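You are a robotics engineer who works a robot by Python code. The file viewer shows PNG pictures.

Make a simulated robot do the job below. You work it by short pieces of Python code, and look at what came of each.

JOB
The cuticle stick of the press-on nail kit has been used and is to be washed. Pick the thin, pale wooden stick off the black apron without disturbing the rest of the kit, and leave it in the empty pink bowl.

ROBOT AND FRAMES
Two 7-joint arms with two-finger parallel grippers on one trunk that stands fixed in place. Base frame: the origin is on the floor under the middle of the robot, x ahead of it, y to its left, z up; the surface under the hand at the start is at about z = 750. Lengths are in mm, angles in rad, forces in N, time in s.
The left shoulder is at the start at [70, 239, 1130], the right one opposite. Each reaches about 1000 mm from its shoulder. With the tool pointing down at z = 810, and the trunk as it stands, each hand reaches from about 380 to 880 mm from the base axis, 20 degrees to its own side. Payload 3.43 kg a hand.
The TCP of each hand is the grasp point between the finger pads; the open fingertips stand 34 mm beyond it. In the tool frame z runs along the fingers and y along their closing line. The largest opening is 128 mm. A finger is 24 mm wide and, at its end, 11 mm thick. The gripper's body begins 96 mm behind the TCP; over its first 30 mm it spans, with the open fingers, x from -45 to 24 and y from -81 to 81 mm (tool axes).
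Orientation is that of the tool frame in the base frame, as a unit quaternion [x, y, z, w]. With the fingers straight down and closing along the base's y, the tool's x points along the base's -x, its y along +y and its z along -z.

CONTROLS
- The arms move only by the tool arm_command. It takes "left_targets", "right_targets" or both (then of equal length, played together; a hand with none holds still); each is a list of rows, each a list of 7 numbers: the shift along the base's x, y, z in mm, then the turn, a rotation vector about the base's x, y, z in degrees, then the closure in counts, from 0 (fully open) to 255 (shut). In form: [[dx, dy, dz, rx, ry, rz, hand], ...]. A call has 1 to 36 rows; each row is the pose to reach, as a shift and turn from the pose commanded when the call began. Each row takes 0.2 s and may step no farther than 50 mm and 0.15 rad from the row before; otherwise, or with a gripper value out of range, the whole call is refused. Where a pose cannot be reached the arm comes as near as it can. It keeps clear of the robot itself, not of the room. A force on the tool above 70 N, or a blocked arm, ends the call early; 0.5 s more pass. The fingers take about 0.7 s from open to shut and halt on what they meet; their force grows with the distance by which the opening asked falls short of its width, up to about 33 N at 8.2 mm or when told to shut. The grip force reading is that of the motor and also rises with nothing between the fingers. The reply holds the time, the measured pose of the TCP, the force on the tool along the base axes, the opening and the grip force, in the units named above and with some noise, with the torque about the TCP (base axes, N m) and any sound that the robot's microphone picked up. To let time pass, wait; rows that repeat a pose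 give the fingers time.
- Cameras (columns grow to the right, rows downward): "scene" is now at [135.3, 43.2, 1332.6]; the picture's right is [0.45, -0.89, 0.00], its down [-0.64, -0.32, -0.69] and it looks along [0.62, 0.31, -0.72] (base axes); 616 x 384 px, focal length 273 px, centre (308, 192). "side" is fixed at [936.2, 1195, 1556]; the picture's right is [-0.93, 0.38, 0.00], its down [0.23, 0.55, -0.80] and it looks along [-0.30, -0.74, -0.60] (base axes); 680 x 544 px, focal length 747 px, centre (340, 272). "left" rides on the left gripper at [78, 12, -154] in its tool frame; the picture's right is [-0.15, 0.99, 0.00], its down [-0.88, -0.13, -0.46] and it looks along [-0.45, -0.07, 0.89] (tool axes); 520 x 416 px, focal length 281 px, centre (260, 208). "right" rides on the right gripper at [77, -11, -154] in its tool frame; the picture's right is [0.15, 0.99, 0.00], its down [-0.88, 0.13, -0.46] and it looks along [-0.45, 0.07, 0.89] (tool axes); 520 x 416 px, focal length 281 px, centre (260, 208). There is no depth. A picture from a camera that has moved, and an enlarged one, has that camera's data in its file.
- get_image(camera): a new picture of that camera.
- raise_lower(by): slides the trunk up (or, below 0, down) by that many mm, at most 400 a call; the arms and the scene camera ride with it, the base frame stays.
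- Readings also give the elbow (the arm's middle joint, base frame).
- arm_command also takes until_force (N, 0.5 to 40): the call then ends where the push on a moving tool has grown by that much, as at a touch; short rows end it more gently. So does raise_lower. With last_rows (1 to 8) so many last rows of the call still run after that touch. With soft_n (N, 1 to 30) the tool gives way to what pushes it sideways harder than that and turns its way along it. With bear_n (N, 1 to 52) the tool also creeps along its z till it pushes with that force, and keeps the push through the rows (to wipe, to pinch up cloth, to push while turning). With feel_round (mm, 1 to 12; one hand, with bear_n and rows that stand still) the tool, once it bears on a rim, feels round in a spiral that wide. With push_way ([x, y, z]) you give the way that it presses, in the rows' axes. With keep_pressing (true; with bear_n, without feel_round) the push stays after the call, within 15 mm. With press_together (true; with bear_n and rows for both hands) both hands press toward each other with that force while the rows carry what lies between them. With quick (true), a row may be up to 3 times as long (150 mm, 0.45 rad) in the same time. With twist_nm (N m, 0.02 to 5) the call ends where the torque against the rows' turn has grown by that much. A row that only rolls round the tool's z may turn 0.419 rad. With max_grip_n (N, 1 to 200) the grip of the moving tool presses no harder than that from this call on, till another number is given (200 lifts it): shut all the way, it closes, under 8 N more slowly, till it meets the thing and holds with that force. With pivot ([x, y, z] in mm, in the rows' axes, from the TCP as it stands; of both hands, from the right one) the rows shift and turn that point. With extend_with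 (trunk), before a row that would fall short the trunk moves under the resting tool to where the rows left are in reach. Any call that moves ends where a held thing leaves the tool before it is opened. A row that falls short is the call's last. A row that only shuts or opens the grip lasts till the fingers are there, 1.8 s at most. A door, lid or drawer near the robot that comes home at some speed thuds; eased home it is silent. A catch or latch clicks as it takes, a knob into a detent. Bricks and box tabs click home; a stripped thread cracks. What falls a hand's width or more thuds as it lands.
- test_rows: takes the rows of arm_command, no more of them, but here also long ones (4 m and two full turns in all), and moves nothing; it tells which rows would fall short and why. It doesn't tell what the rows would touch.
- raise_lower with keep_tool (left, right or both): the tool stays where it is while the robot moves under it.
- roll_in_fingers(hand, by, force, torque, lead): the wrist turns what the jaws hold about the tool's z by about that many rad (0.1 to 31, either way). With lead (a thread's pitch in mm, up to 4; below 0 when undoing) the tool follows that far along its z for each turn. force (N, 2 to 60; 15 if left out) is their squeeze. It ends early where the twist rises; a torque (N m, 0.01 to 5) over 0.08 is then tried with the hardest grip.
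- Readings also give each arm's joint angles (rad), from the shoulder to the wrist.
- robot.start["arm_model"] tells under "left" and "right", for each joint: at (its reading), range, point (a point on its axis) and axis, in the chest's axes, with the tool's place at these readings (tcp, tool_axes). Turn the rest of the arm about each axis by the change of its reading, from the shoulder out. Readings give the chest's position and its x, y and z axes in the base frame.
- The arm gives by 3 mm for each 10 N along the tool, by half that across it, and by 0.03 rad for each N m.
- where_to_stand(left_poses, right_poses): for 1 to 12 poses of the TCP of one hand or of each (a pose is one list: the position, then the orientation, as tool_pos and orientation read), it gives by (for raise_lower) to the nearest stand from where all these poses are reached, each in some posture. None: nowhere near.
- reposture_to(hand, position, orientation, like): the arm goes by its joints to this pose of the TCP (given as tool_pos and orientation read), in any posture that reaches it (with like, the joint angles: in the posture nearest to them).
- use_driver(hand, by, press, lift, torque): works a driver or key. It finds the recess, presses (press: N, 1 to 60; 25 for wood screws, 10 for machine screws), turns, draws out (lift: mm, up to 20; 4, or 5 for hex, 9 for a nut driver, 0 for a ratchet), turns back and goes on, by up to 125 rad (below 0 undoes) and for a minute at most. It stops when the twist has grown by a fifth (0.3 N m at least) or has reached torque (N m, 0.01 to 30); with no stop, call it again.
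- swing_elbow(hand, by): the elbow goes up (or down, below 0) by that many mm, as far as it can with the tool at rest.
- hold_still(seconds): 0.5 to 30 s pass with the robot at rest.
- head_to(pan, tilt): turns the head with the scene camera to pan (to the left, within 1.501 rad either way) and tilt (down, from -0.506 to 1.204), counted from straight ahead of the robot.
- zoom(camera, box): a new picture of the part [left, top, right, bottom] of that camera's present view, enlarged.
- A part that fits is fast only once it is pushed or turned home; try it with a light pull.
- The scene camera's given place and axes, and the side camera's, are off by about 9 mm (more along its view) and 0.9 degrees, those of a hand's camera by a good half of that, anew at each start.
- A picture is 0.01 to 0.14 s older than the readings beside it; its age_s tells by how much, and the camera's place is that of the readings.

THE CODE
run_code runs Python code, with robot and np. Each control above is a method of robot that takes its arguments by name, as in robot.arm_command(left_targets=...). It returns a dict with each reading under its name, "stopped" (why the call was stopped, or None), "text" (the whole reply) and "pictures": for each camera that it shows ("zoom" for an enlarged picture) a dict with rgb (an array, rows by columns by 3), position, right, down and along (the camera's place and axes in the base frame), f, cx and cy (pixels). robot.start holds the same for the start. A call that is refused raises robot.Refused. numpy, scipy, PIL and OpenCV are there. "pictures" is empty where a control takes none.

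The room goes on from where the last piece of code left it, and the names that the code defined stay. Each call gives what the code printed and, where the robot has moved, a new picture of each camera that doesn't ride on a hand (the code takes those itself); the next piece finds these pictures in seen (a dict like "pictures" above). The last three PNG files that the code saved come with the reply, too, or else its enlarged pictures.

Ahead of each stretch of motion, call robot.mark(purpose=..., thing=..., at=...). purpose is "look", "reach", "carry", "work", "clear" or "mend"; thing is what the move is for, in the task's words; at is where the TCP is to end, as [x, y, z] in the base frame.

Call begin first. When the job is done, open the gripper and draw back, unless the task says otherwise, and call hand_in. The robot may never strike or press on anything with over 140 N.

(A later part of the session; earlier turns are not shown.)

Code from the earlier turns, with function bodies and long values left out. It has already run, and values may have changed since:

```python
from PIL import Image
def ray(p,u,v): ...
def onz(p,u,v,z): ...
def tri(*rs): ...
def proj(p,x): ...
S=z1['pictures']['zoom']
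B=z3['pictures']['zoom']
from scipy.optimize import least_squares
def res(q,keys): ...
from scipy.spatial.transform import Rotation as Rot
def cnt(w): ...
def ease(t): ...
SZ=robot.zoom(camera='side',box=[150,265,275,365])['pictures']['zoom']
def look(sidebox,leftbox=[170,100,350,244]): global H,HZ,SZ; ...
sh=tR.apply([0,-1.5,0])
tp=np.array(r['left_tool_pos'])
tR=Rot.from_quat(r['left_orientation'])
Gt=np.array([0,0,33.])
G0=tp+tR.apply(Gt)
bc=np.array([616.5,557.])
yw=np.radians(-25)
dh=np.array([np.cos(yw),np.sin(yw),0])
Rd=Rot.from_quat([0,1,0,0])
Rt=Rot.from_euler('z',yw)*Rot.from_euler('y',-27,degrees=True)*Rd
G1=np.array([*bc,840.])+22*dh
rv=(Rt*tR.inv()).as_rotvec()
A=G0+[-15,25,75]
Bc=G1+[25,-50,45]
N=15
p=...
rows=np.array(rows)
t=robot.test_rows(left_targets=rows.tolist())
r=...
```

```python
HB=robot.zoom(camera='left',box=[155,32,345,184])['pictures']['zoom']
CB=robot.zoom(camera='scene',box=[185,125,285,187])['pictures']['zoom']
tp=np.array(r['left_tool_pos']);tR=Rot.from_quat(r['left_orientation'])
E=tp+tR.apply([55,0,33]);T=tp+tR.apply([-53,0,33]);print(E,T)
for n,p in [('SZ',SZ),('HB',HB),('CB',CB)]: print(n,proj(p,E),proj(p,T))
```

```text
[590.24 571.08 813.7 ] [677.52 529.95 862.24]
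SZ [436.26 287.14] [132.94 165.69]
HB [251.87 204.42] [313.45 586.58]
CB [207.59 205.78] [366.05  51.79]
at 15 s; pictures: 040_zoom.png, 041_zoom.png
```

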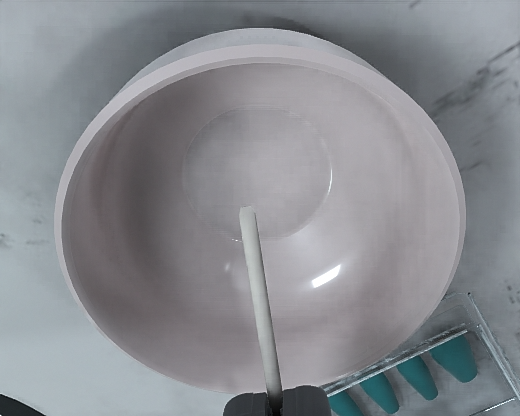

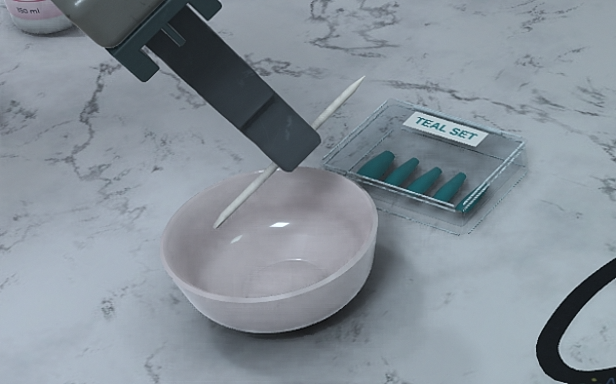

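```python
def shifted(p,du,dv):
    q=dict(p);q['cx']=p['cx']+du;q['cy']=p['cy']+dv;return q
obs={'S':(SZ,(420,297),(125,179)),'H':(HB,(247,208),None),'C':(CB,(214,227),(365,76))}
rims={'S':[(166,335),(504,338),(335,463),(400,226),(460,260),(200,261),(200,409),(470,411),(260,449),(410,449)],
'H':[(54,228),(466,217),(260,43),(120,92),(400,90),(100,327),(420,323),(170,378)],
'C':[(162,245),(378,215),(245,303),(200,193),(340,175),(330,279)]}
flo={'S':[(264,408),(398,408),(331,360),(285,374),(380,376)],'H':[(183,177),(332,172),(258,108),(240,241),(310,219)]}
def res(q):
    cx,cy,zr,rr,zf,rf,xe,xt=q[:8];out=[]
    E=tp+tR.apply([xe,0,33]);T=tp+tR.apply([xt,0,33])
    for i,k in enumerate('SHC'):
        p=shifted(obs[k][0],*q[8+2*i:10+2*i])
        out+=list((proj(p,E)-obs[k][1])/3)
        if obs[k][2]: out+=list((proj(p,T)-obs[k][2])/3)
        out+=[np.linalg.norm(onz(p,u,v,zr)[:2]-[cx,cy])-rr for u,v in rims[k]]
        out+=[np.linalg.norm(onz(p,u,v,zf)[:2]-[cx,cy])-rf for u,v in flo.get(k,[])]
    out.append(xe+xt-2)
    return out
s=least_squares(res,[617,557,797,55,755,22,55,-53,0,0,0,0,0,0]);print(s.x,np.abs(s.fun).max())
bc=s.x[:2];zr,rr,zf,rf,xe,xt=s.x[2:8]
E=tp+tR.apply([xe,0,33]);T=tp+tR.apply([xt,0,33]);dn=np.array([-dh[1],dh[0]])
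for X in (E,T): print((X[:2]-bc)@dh[:2],(X[:2]-bc)@dn,X[2])
```

```text
[615.34 560.24 797.52  53.9  761.2   22.04  53.85 -51.19 -14.14  11.62
  -5.53  -0.93   4.93  22.53] 2.0244698316828718
-26.301317491841694 -0.7911049465170894 814.2189557665157
67.53680251733898 -1.1679645647937507 861.4232476960073
at 15 s; pictures: none, as the robot has not moved
```

```python
sh=np.array([*(dn*1.0-dh[:2]*0.5),-49.5])
fr=[.06,.16,.26,.36,.46,.56,.66,.76,.85,.92,.97,1]
robot.mark(purpose='carry',thing='cuticle stick',at=[float(v) for v in tp+sh])
r=robot.arm_command(left_targets=[[*(sh*f),0,0,0,255] for f in fr],until_force=2.5);print(r['stopped'],r['left_tool_pos'],r['left_width'],r['left_gripper_force'],r['left_contact_force'])
look([300,350,460,478],[140,60,380,252])
CB=robot.zoom(camera='scene',box=[185,125,285,187])['pictures']['zoom'];Image.fromarray(CB['rgb']).save('cb.png')
```

```text
None [621.9, 557.6, 818.2] 2.6 14.5 [-0.4, -0.5, 0.0]
at 18 s; pictures: scene, side, lz.png, sz.png, cb.png
```

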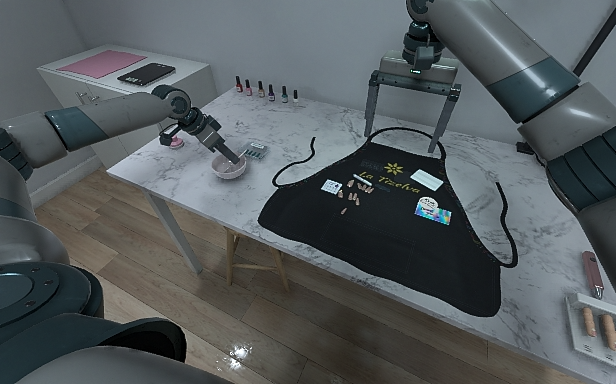

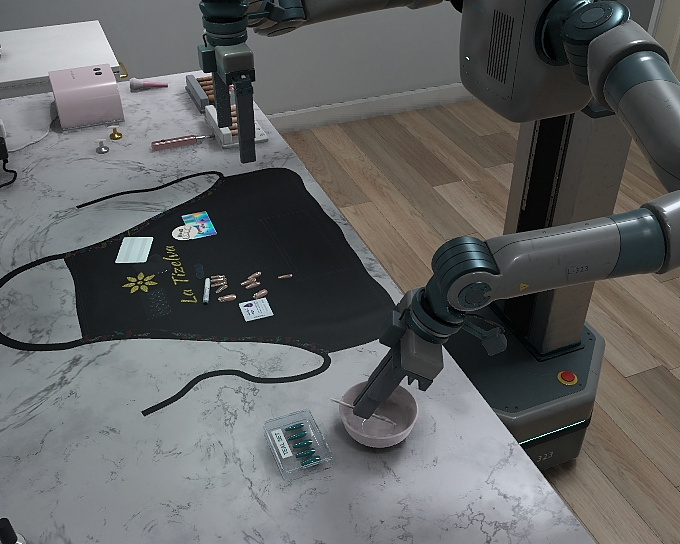

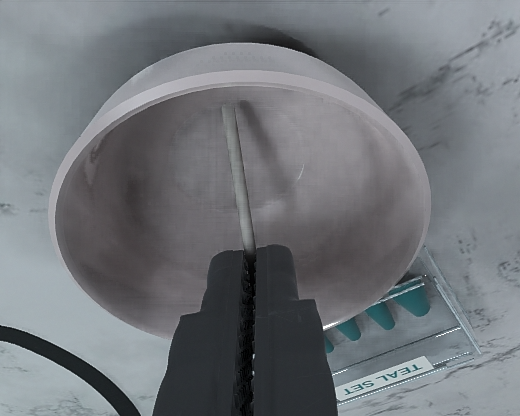

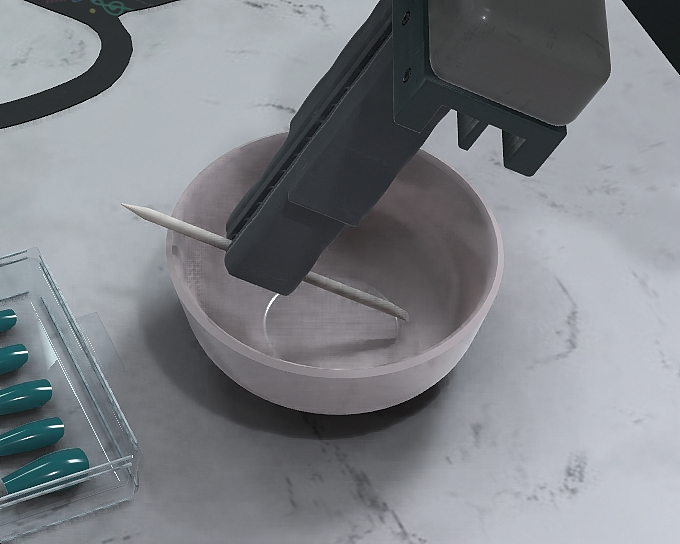

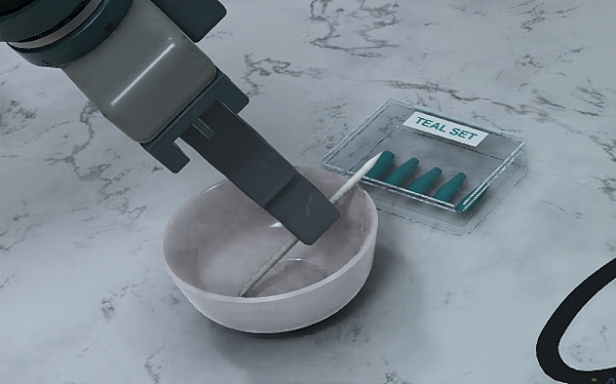

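```python
tp=np.array(r['left_tool_pos']);tR=Rot.from_quat(r['left_orientation'])
sh=np.array([*(-dh[:2]*1.0),-4.5])
robot.mark(purpose='carry',thing='cuticle stick',at=[float(v) for v in tp+sh])
r=robot.arm_command(left_targets=[[*(sh*f),0,0,0,255] for f in (.4,.75,1)],until_force=2.0);print(r['stopped'],r['left_tool_pos'],r['left_width'],r['left_contact_force'])
tp=np.array(r['left_tool_pos'])
back=-tR.apply([0,0,1])*70+np.array([0,0,70])
robot.mark(purpose='clear',thing='cuticle stick',at=[float(v) for v in tp+back])
rows=[[0,0,0,0,0,0,cnt(16)],[0,0,0,0,0,0,cnt(16)]]
for i in range(1,9):
    s_=ease(i/8);rows.append([*(back*s_),0,0,0,cnt(16+max(0,s_-0.32)/0.68*112)])
r=robot.arm_command(left_targets=rows);print(r['text'])
look([300,350,460,478],[170,30,330,158])
CB=robot.zoom(camera='scene',box=[185,125,285,187])['pictures']['zoom'];Image.fromarray(CB['rgb']).save('cb.png')
```

```text
None [621.1, 558.0, 814.6] 2.6 [0.0, 0.1, 0.8]
clock: 21.2
left_tool_pos: [593.9, 570.2, 945.5]
left_orientation: [0.21, 0.95, -0.048, 0.226]
left_contact_force: [-0.1, 0.0, 0.1]
left_wrist_torque: [-0.01, 0.0, 0.02]
left_width: 127.7
left_gripper_force: 0.1
left_joint angles: [1.201, 1.424, -1.063, 1.682, 1.62, -1.255, -0.202]
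left_elbow: [160.4, 659.2, 1111.8]
right_tool_pos: [662.9, 80.9, 1018.9]
right_orientation: [0.0, 1.0, -0.001, -0.002]
right_contact_force: [0.3, -0.3, 0.4]
right_wrist_torque: [0.0, -0.01, 0.01]
right_width: 128.0
right_gripper_force: 0.1
right_joint angles: [1.51, -0.059, -1.051, 1.143, 1.274, -2.014, 1.121]
right_elbow: [498.7, -186.0, 1120.9]
left joints allow a turn about the tool's z of: [2.793, -3.142]
trunk travel left (down, up): [-611.0, 329.0]
chest position: [4.4, 4.5, 1131.6]
chest axes: [[1.0, 0.0, -0.004], [0.0, 1.0, -0.0026], [0.004, 0.0026, 1.0]]
head pan, tilt: [0.464, 0.798]
at 21 s; pictures: scene, side, lz.png, sz.png, cb.png
```

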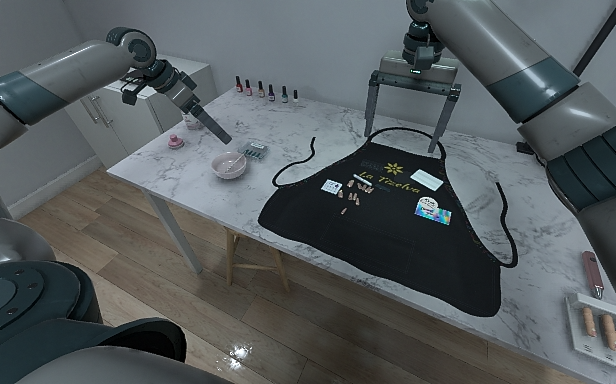

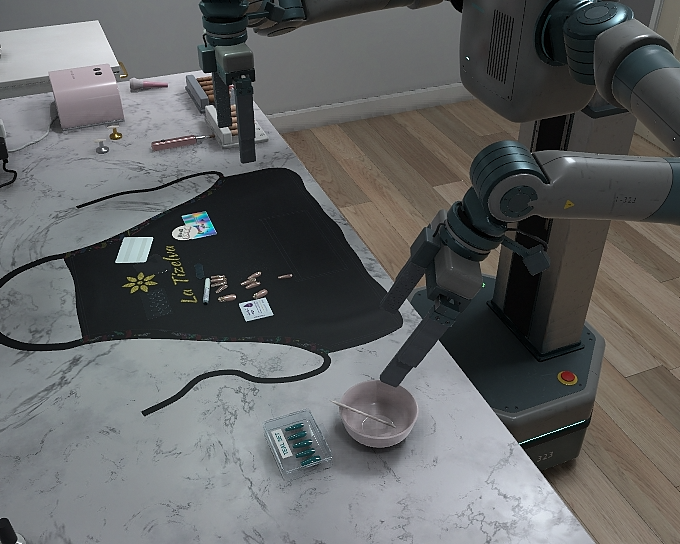

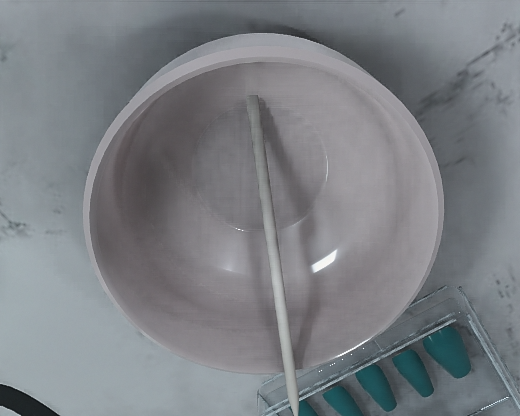

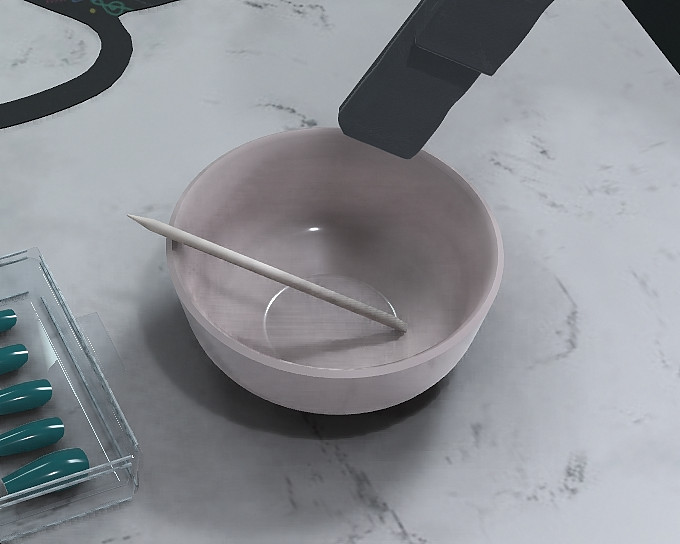

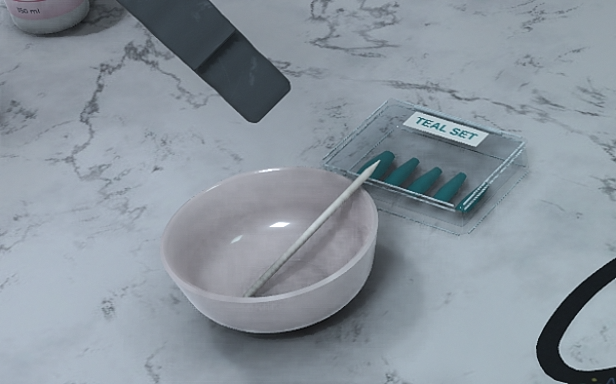

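```python
K=robot.zoom(camera='side',box=[160,260,300,372])['pictures']['zoom']
Image.fromarray(np.hstack([S['rgb'],K['rgb']])).save('cmp.png')
F=robot.zoom(camera='side',box=[250,350,440,490])['pictures']['zoom']
Image.fromarray(np.hstack([B['rgb'],F['rgb']])).save('cmp2.png')
```

```text
at 21 s; pictures: cmp.png, cmp2.png
```

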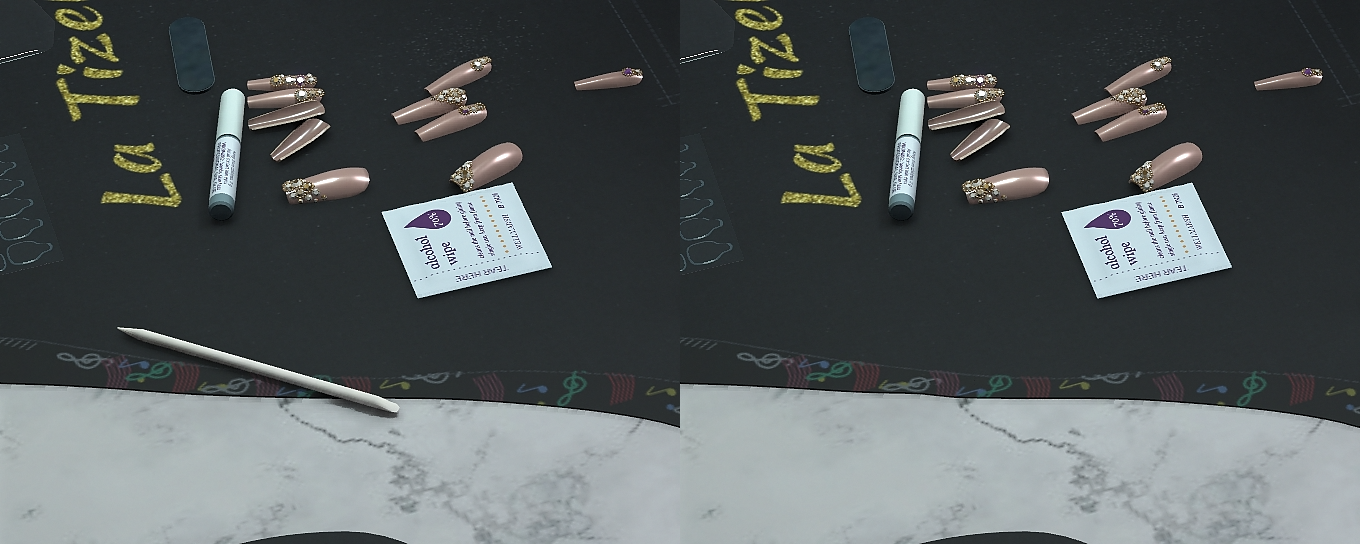

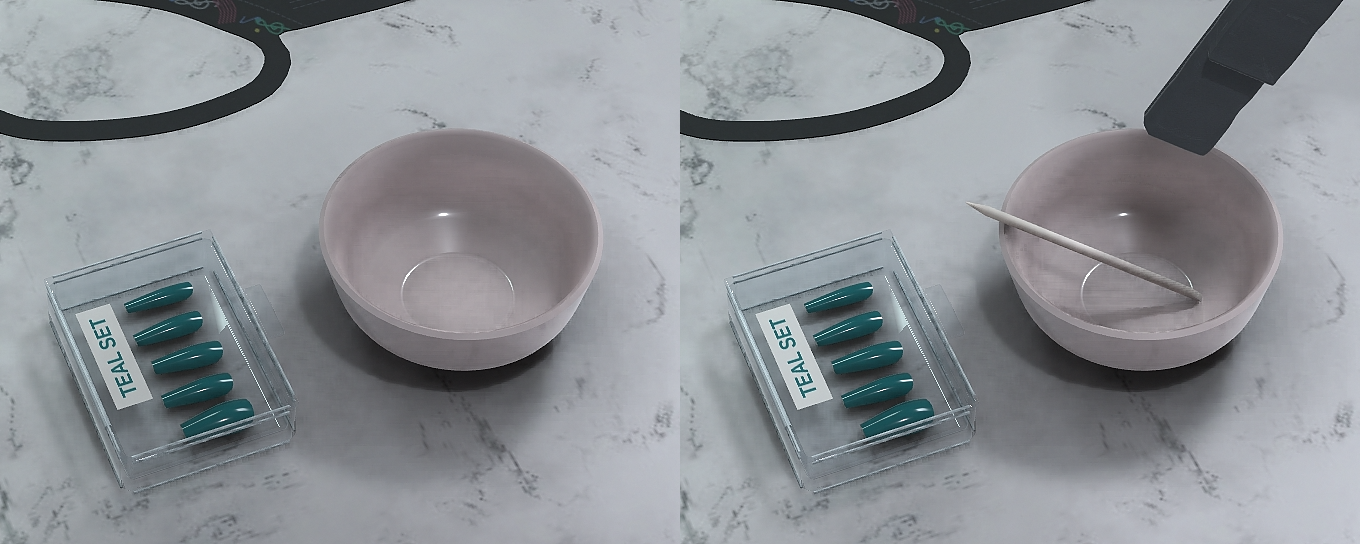

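Request:
hand_in()

```text
Handed in.
```

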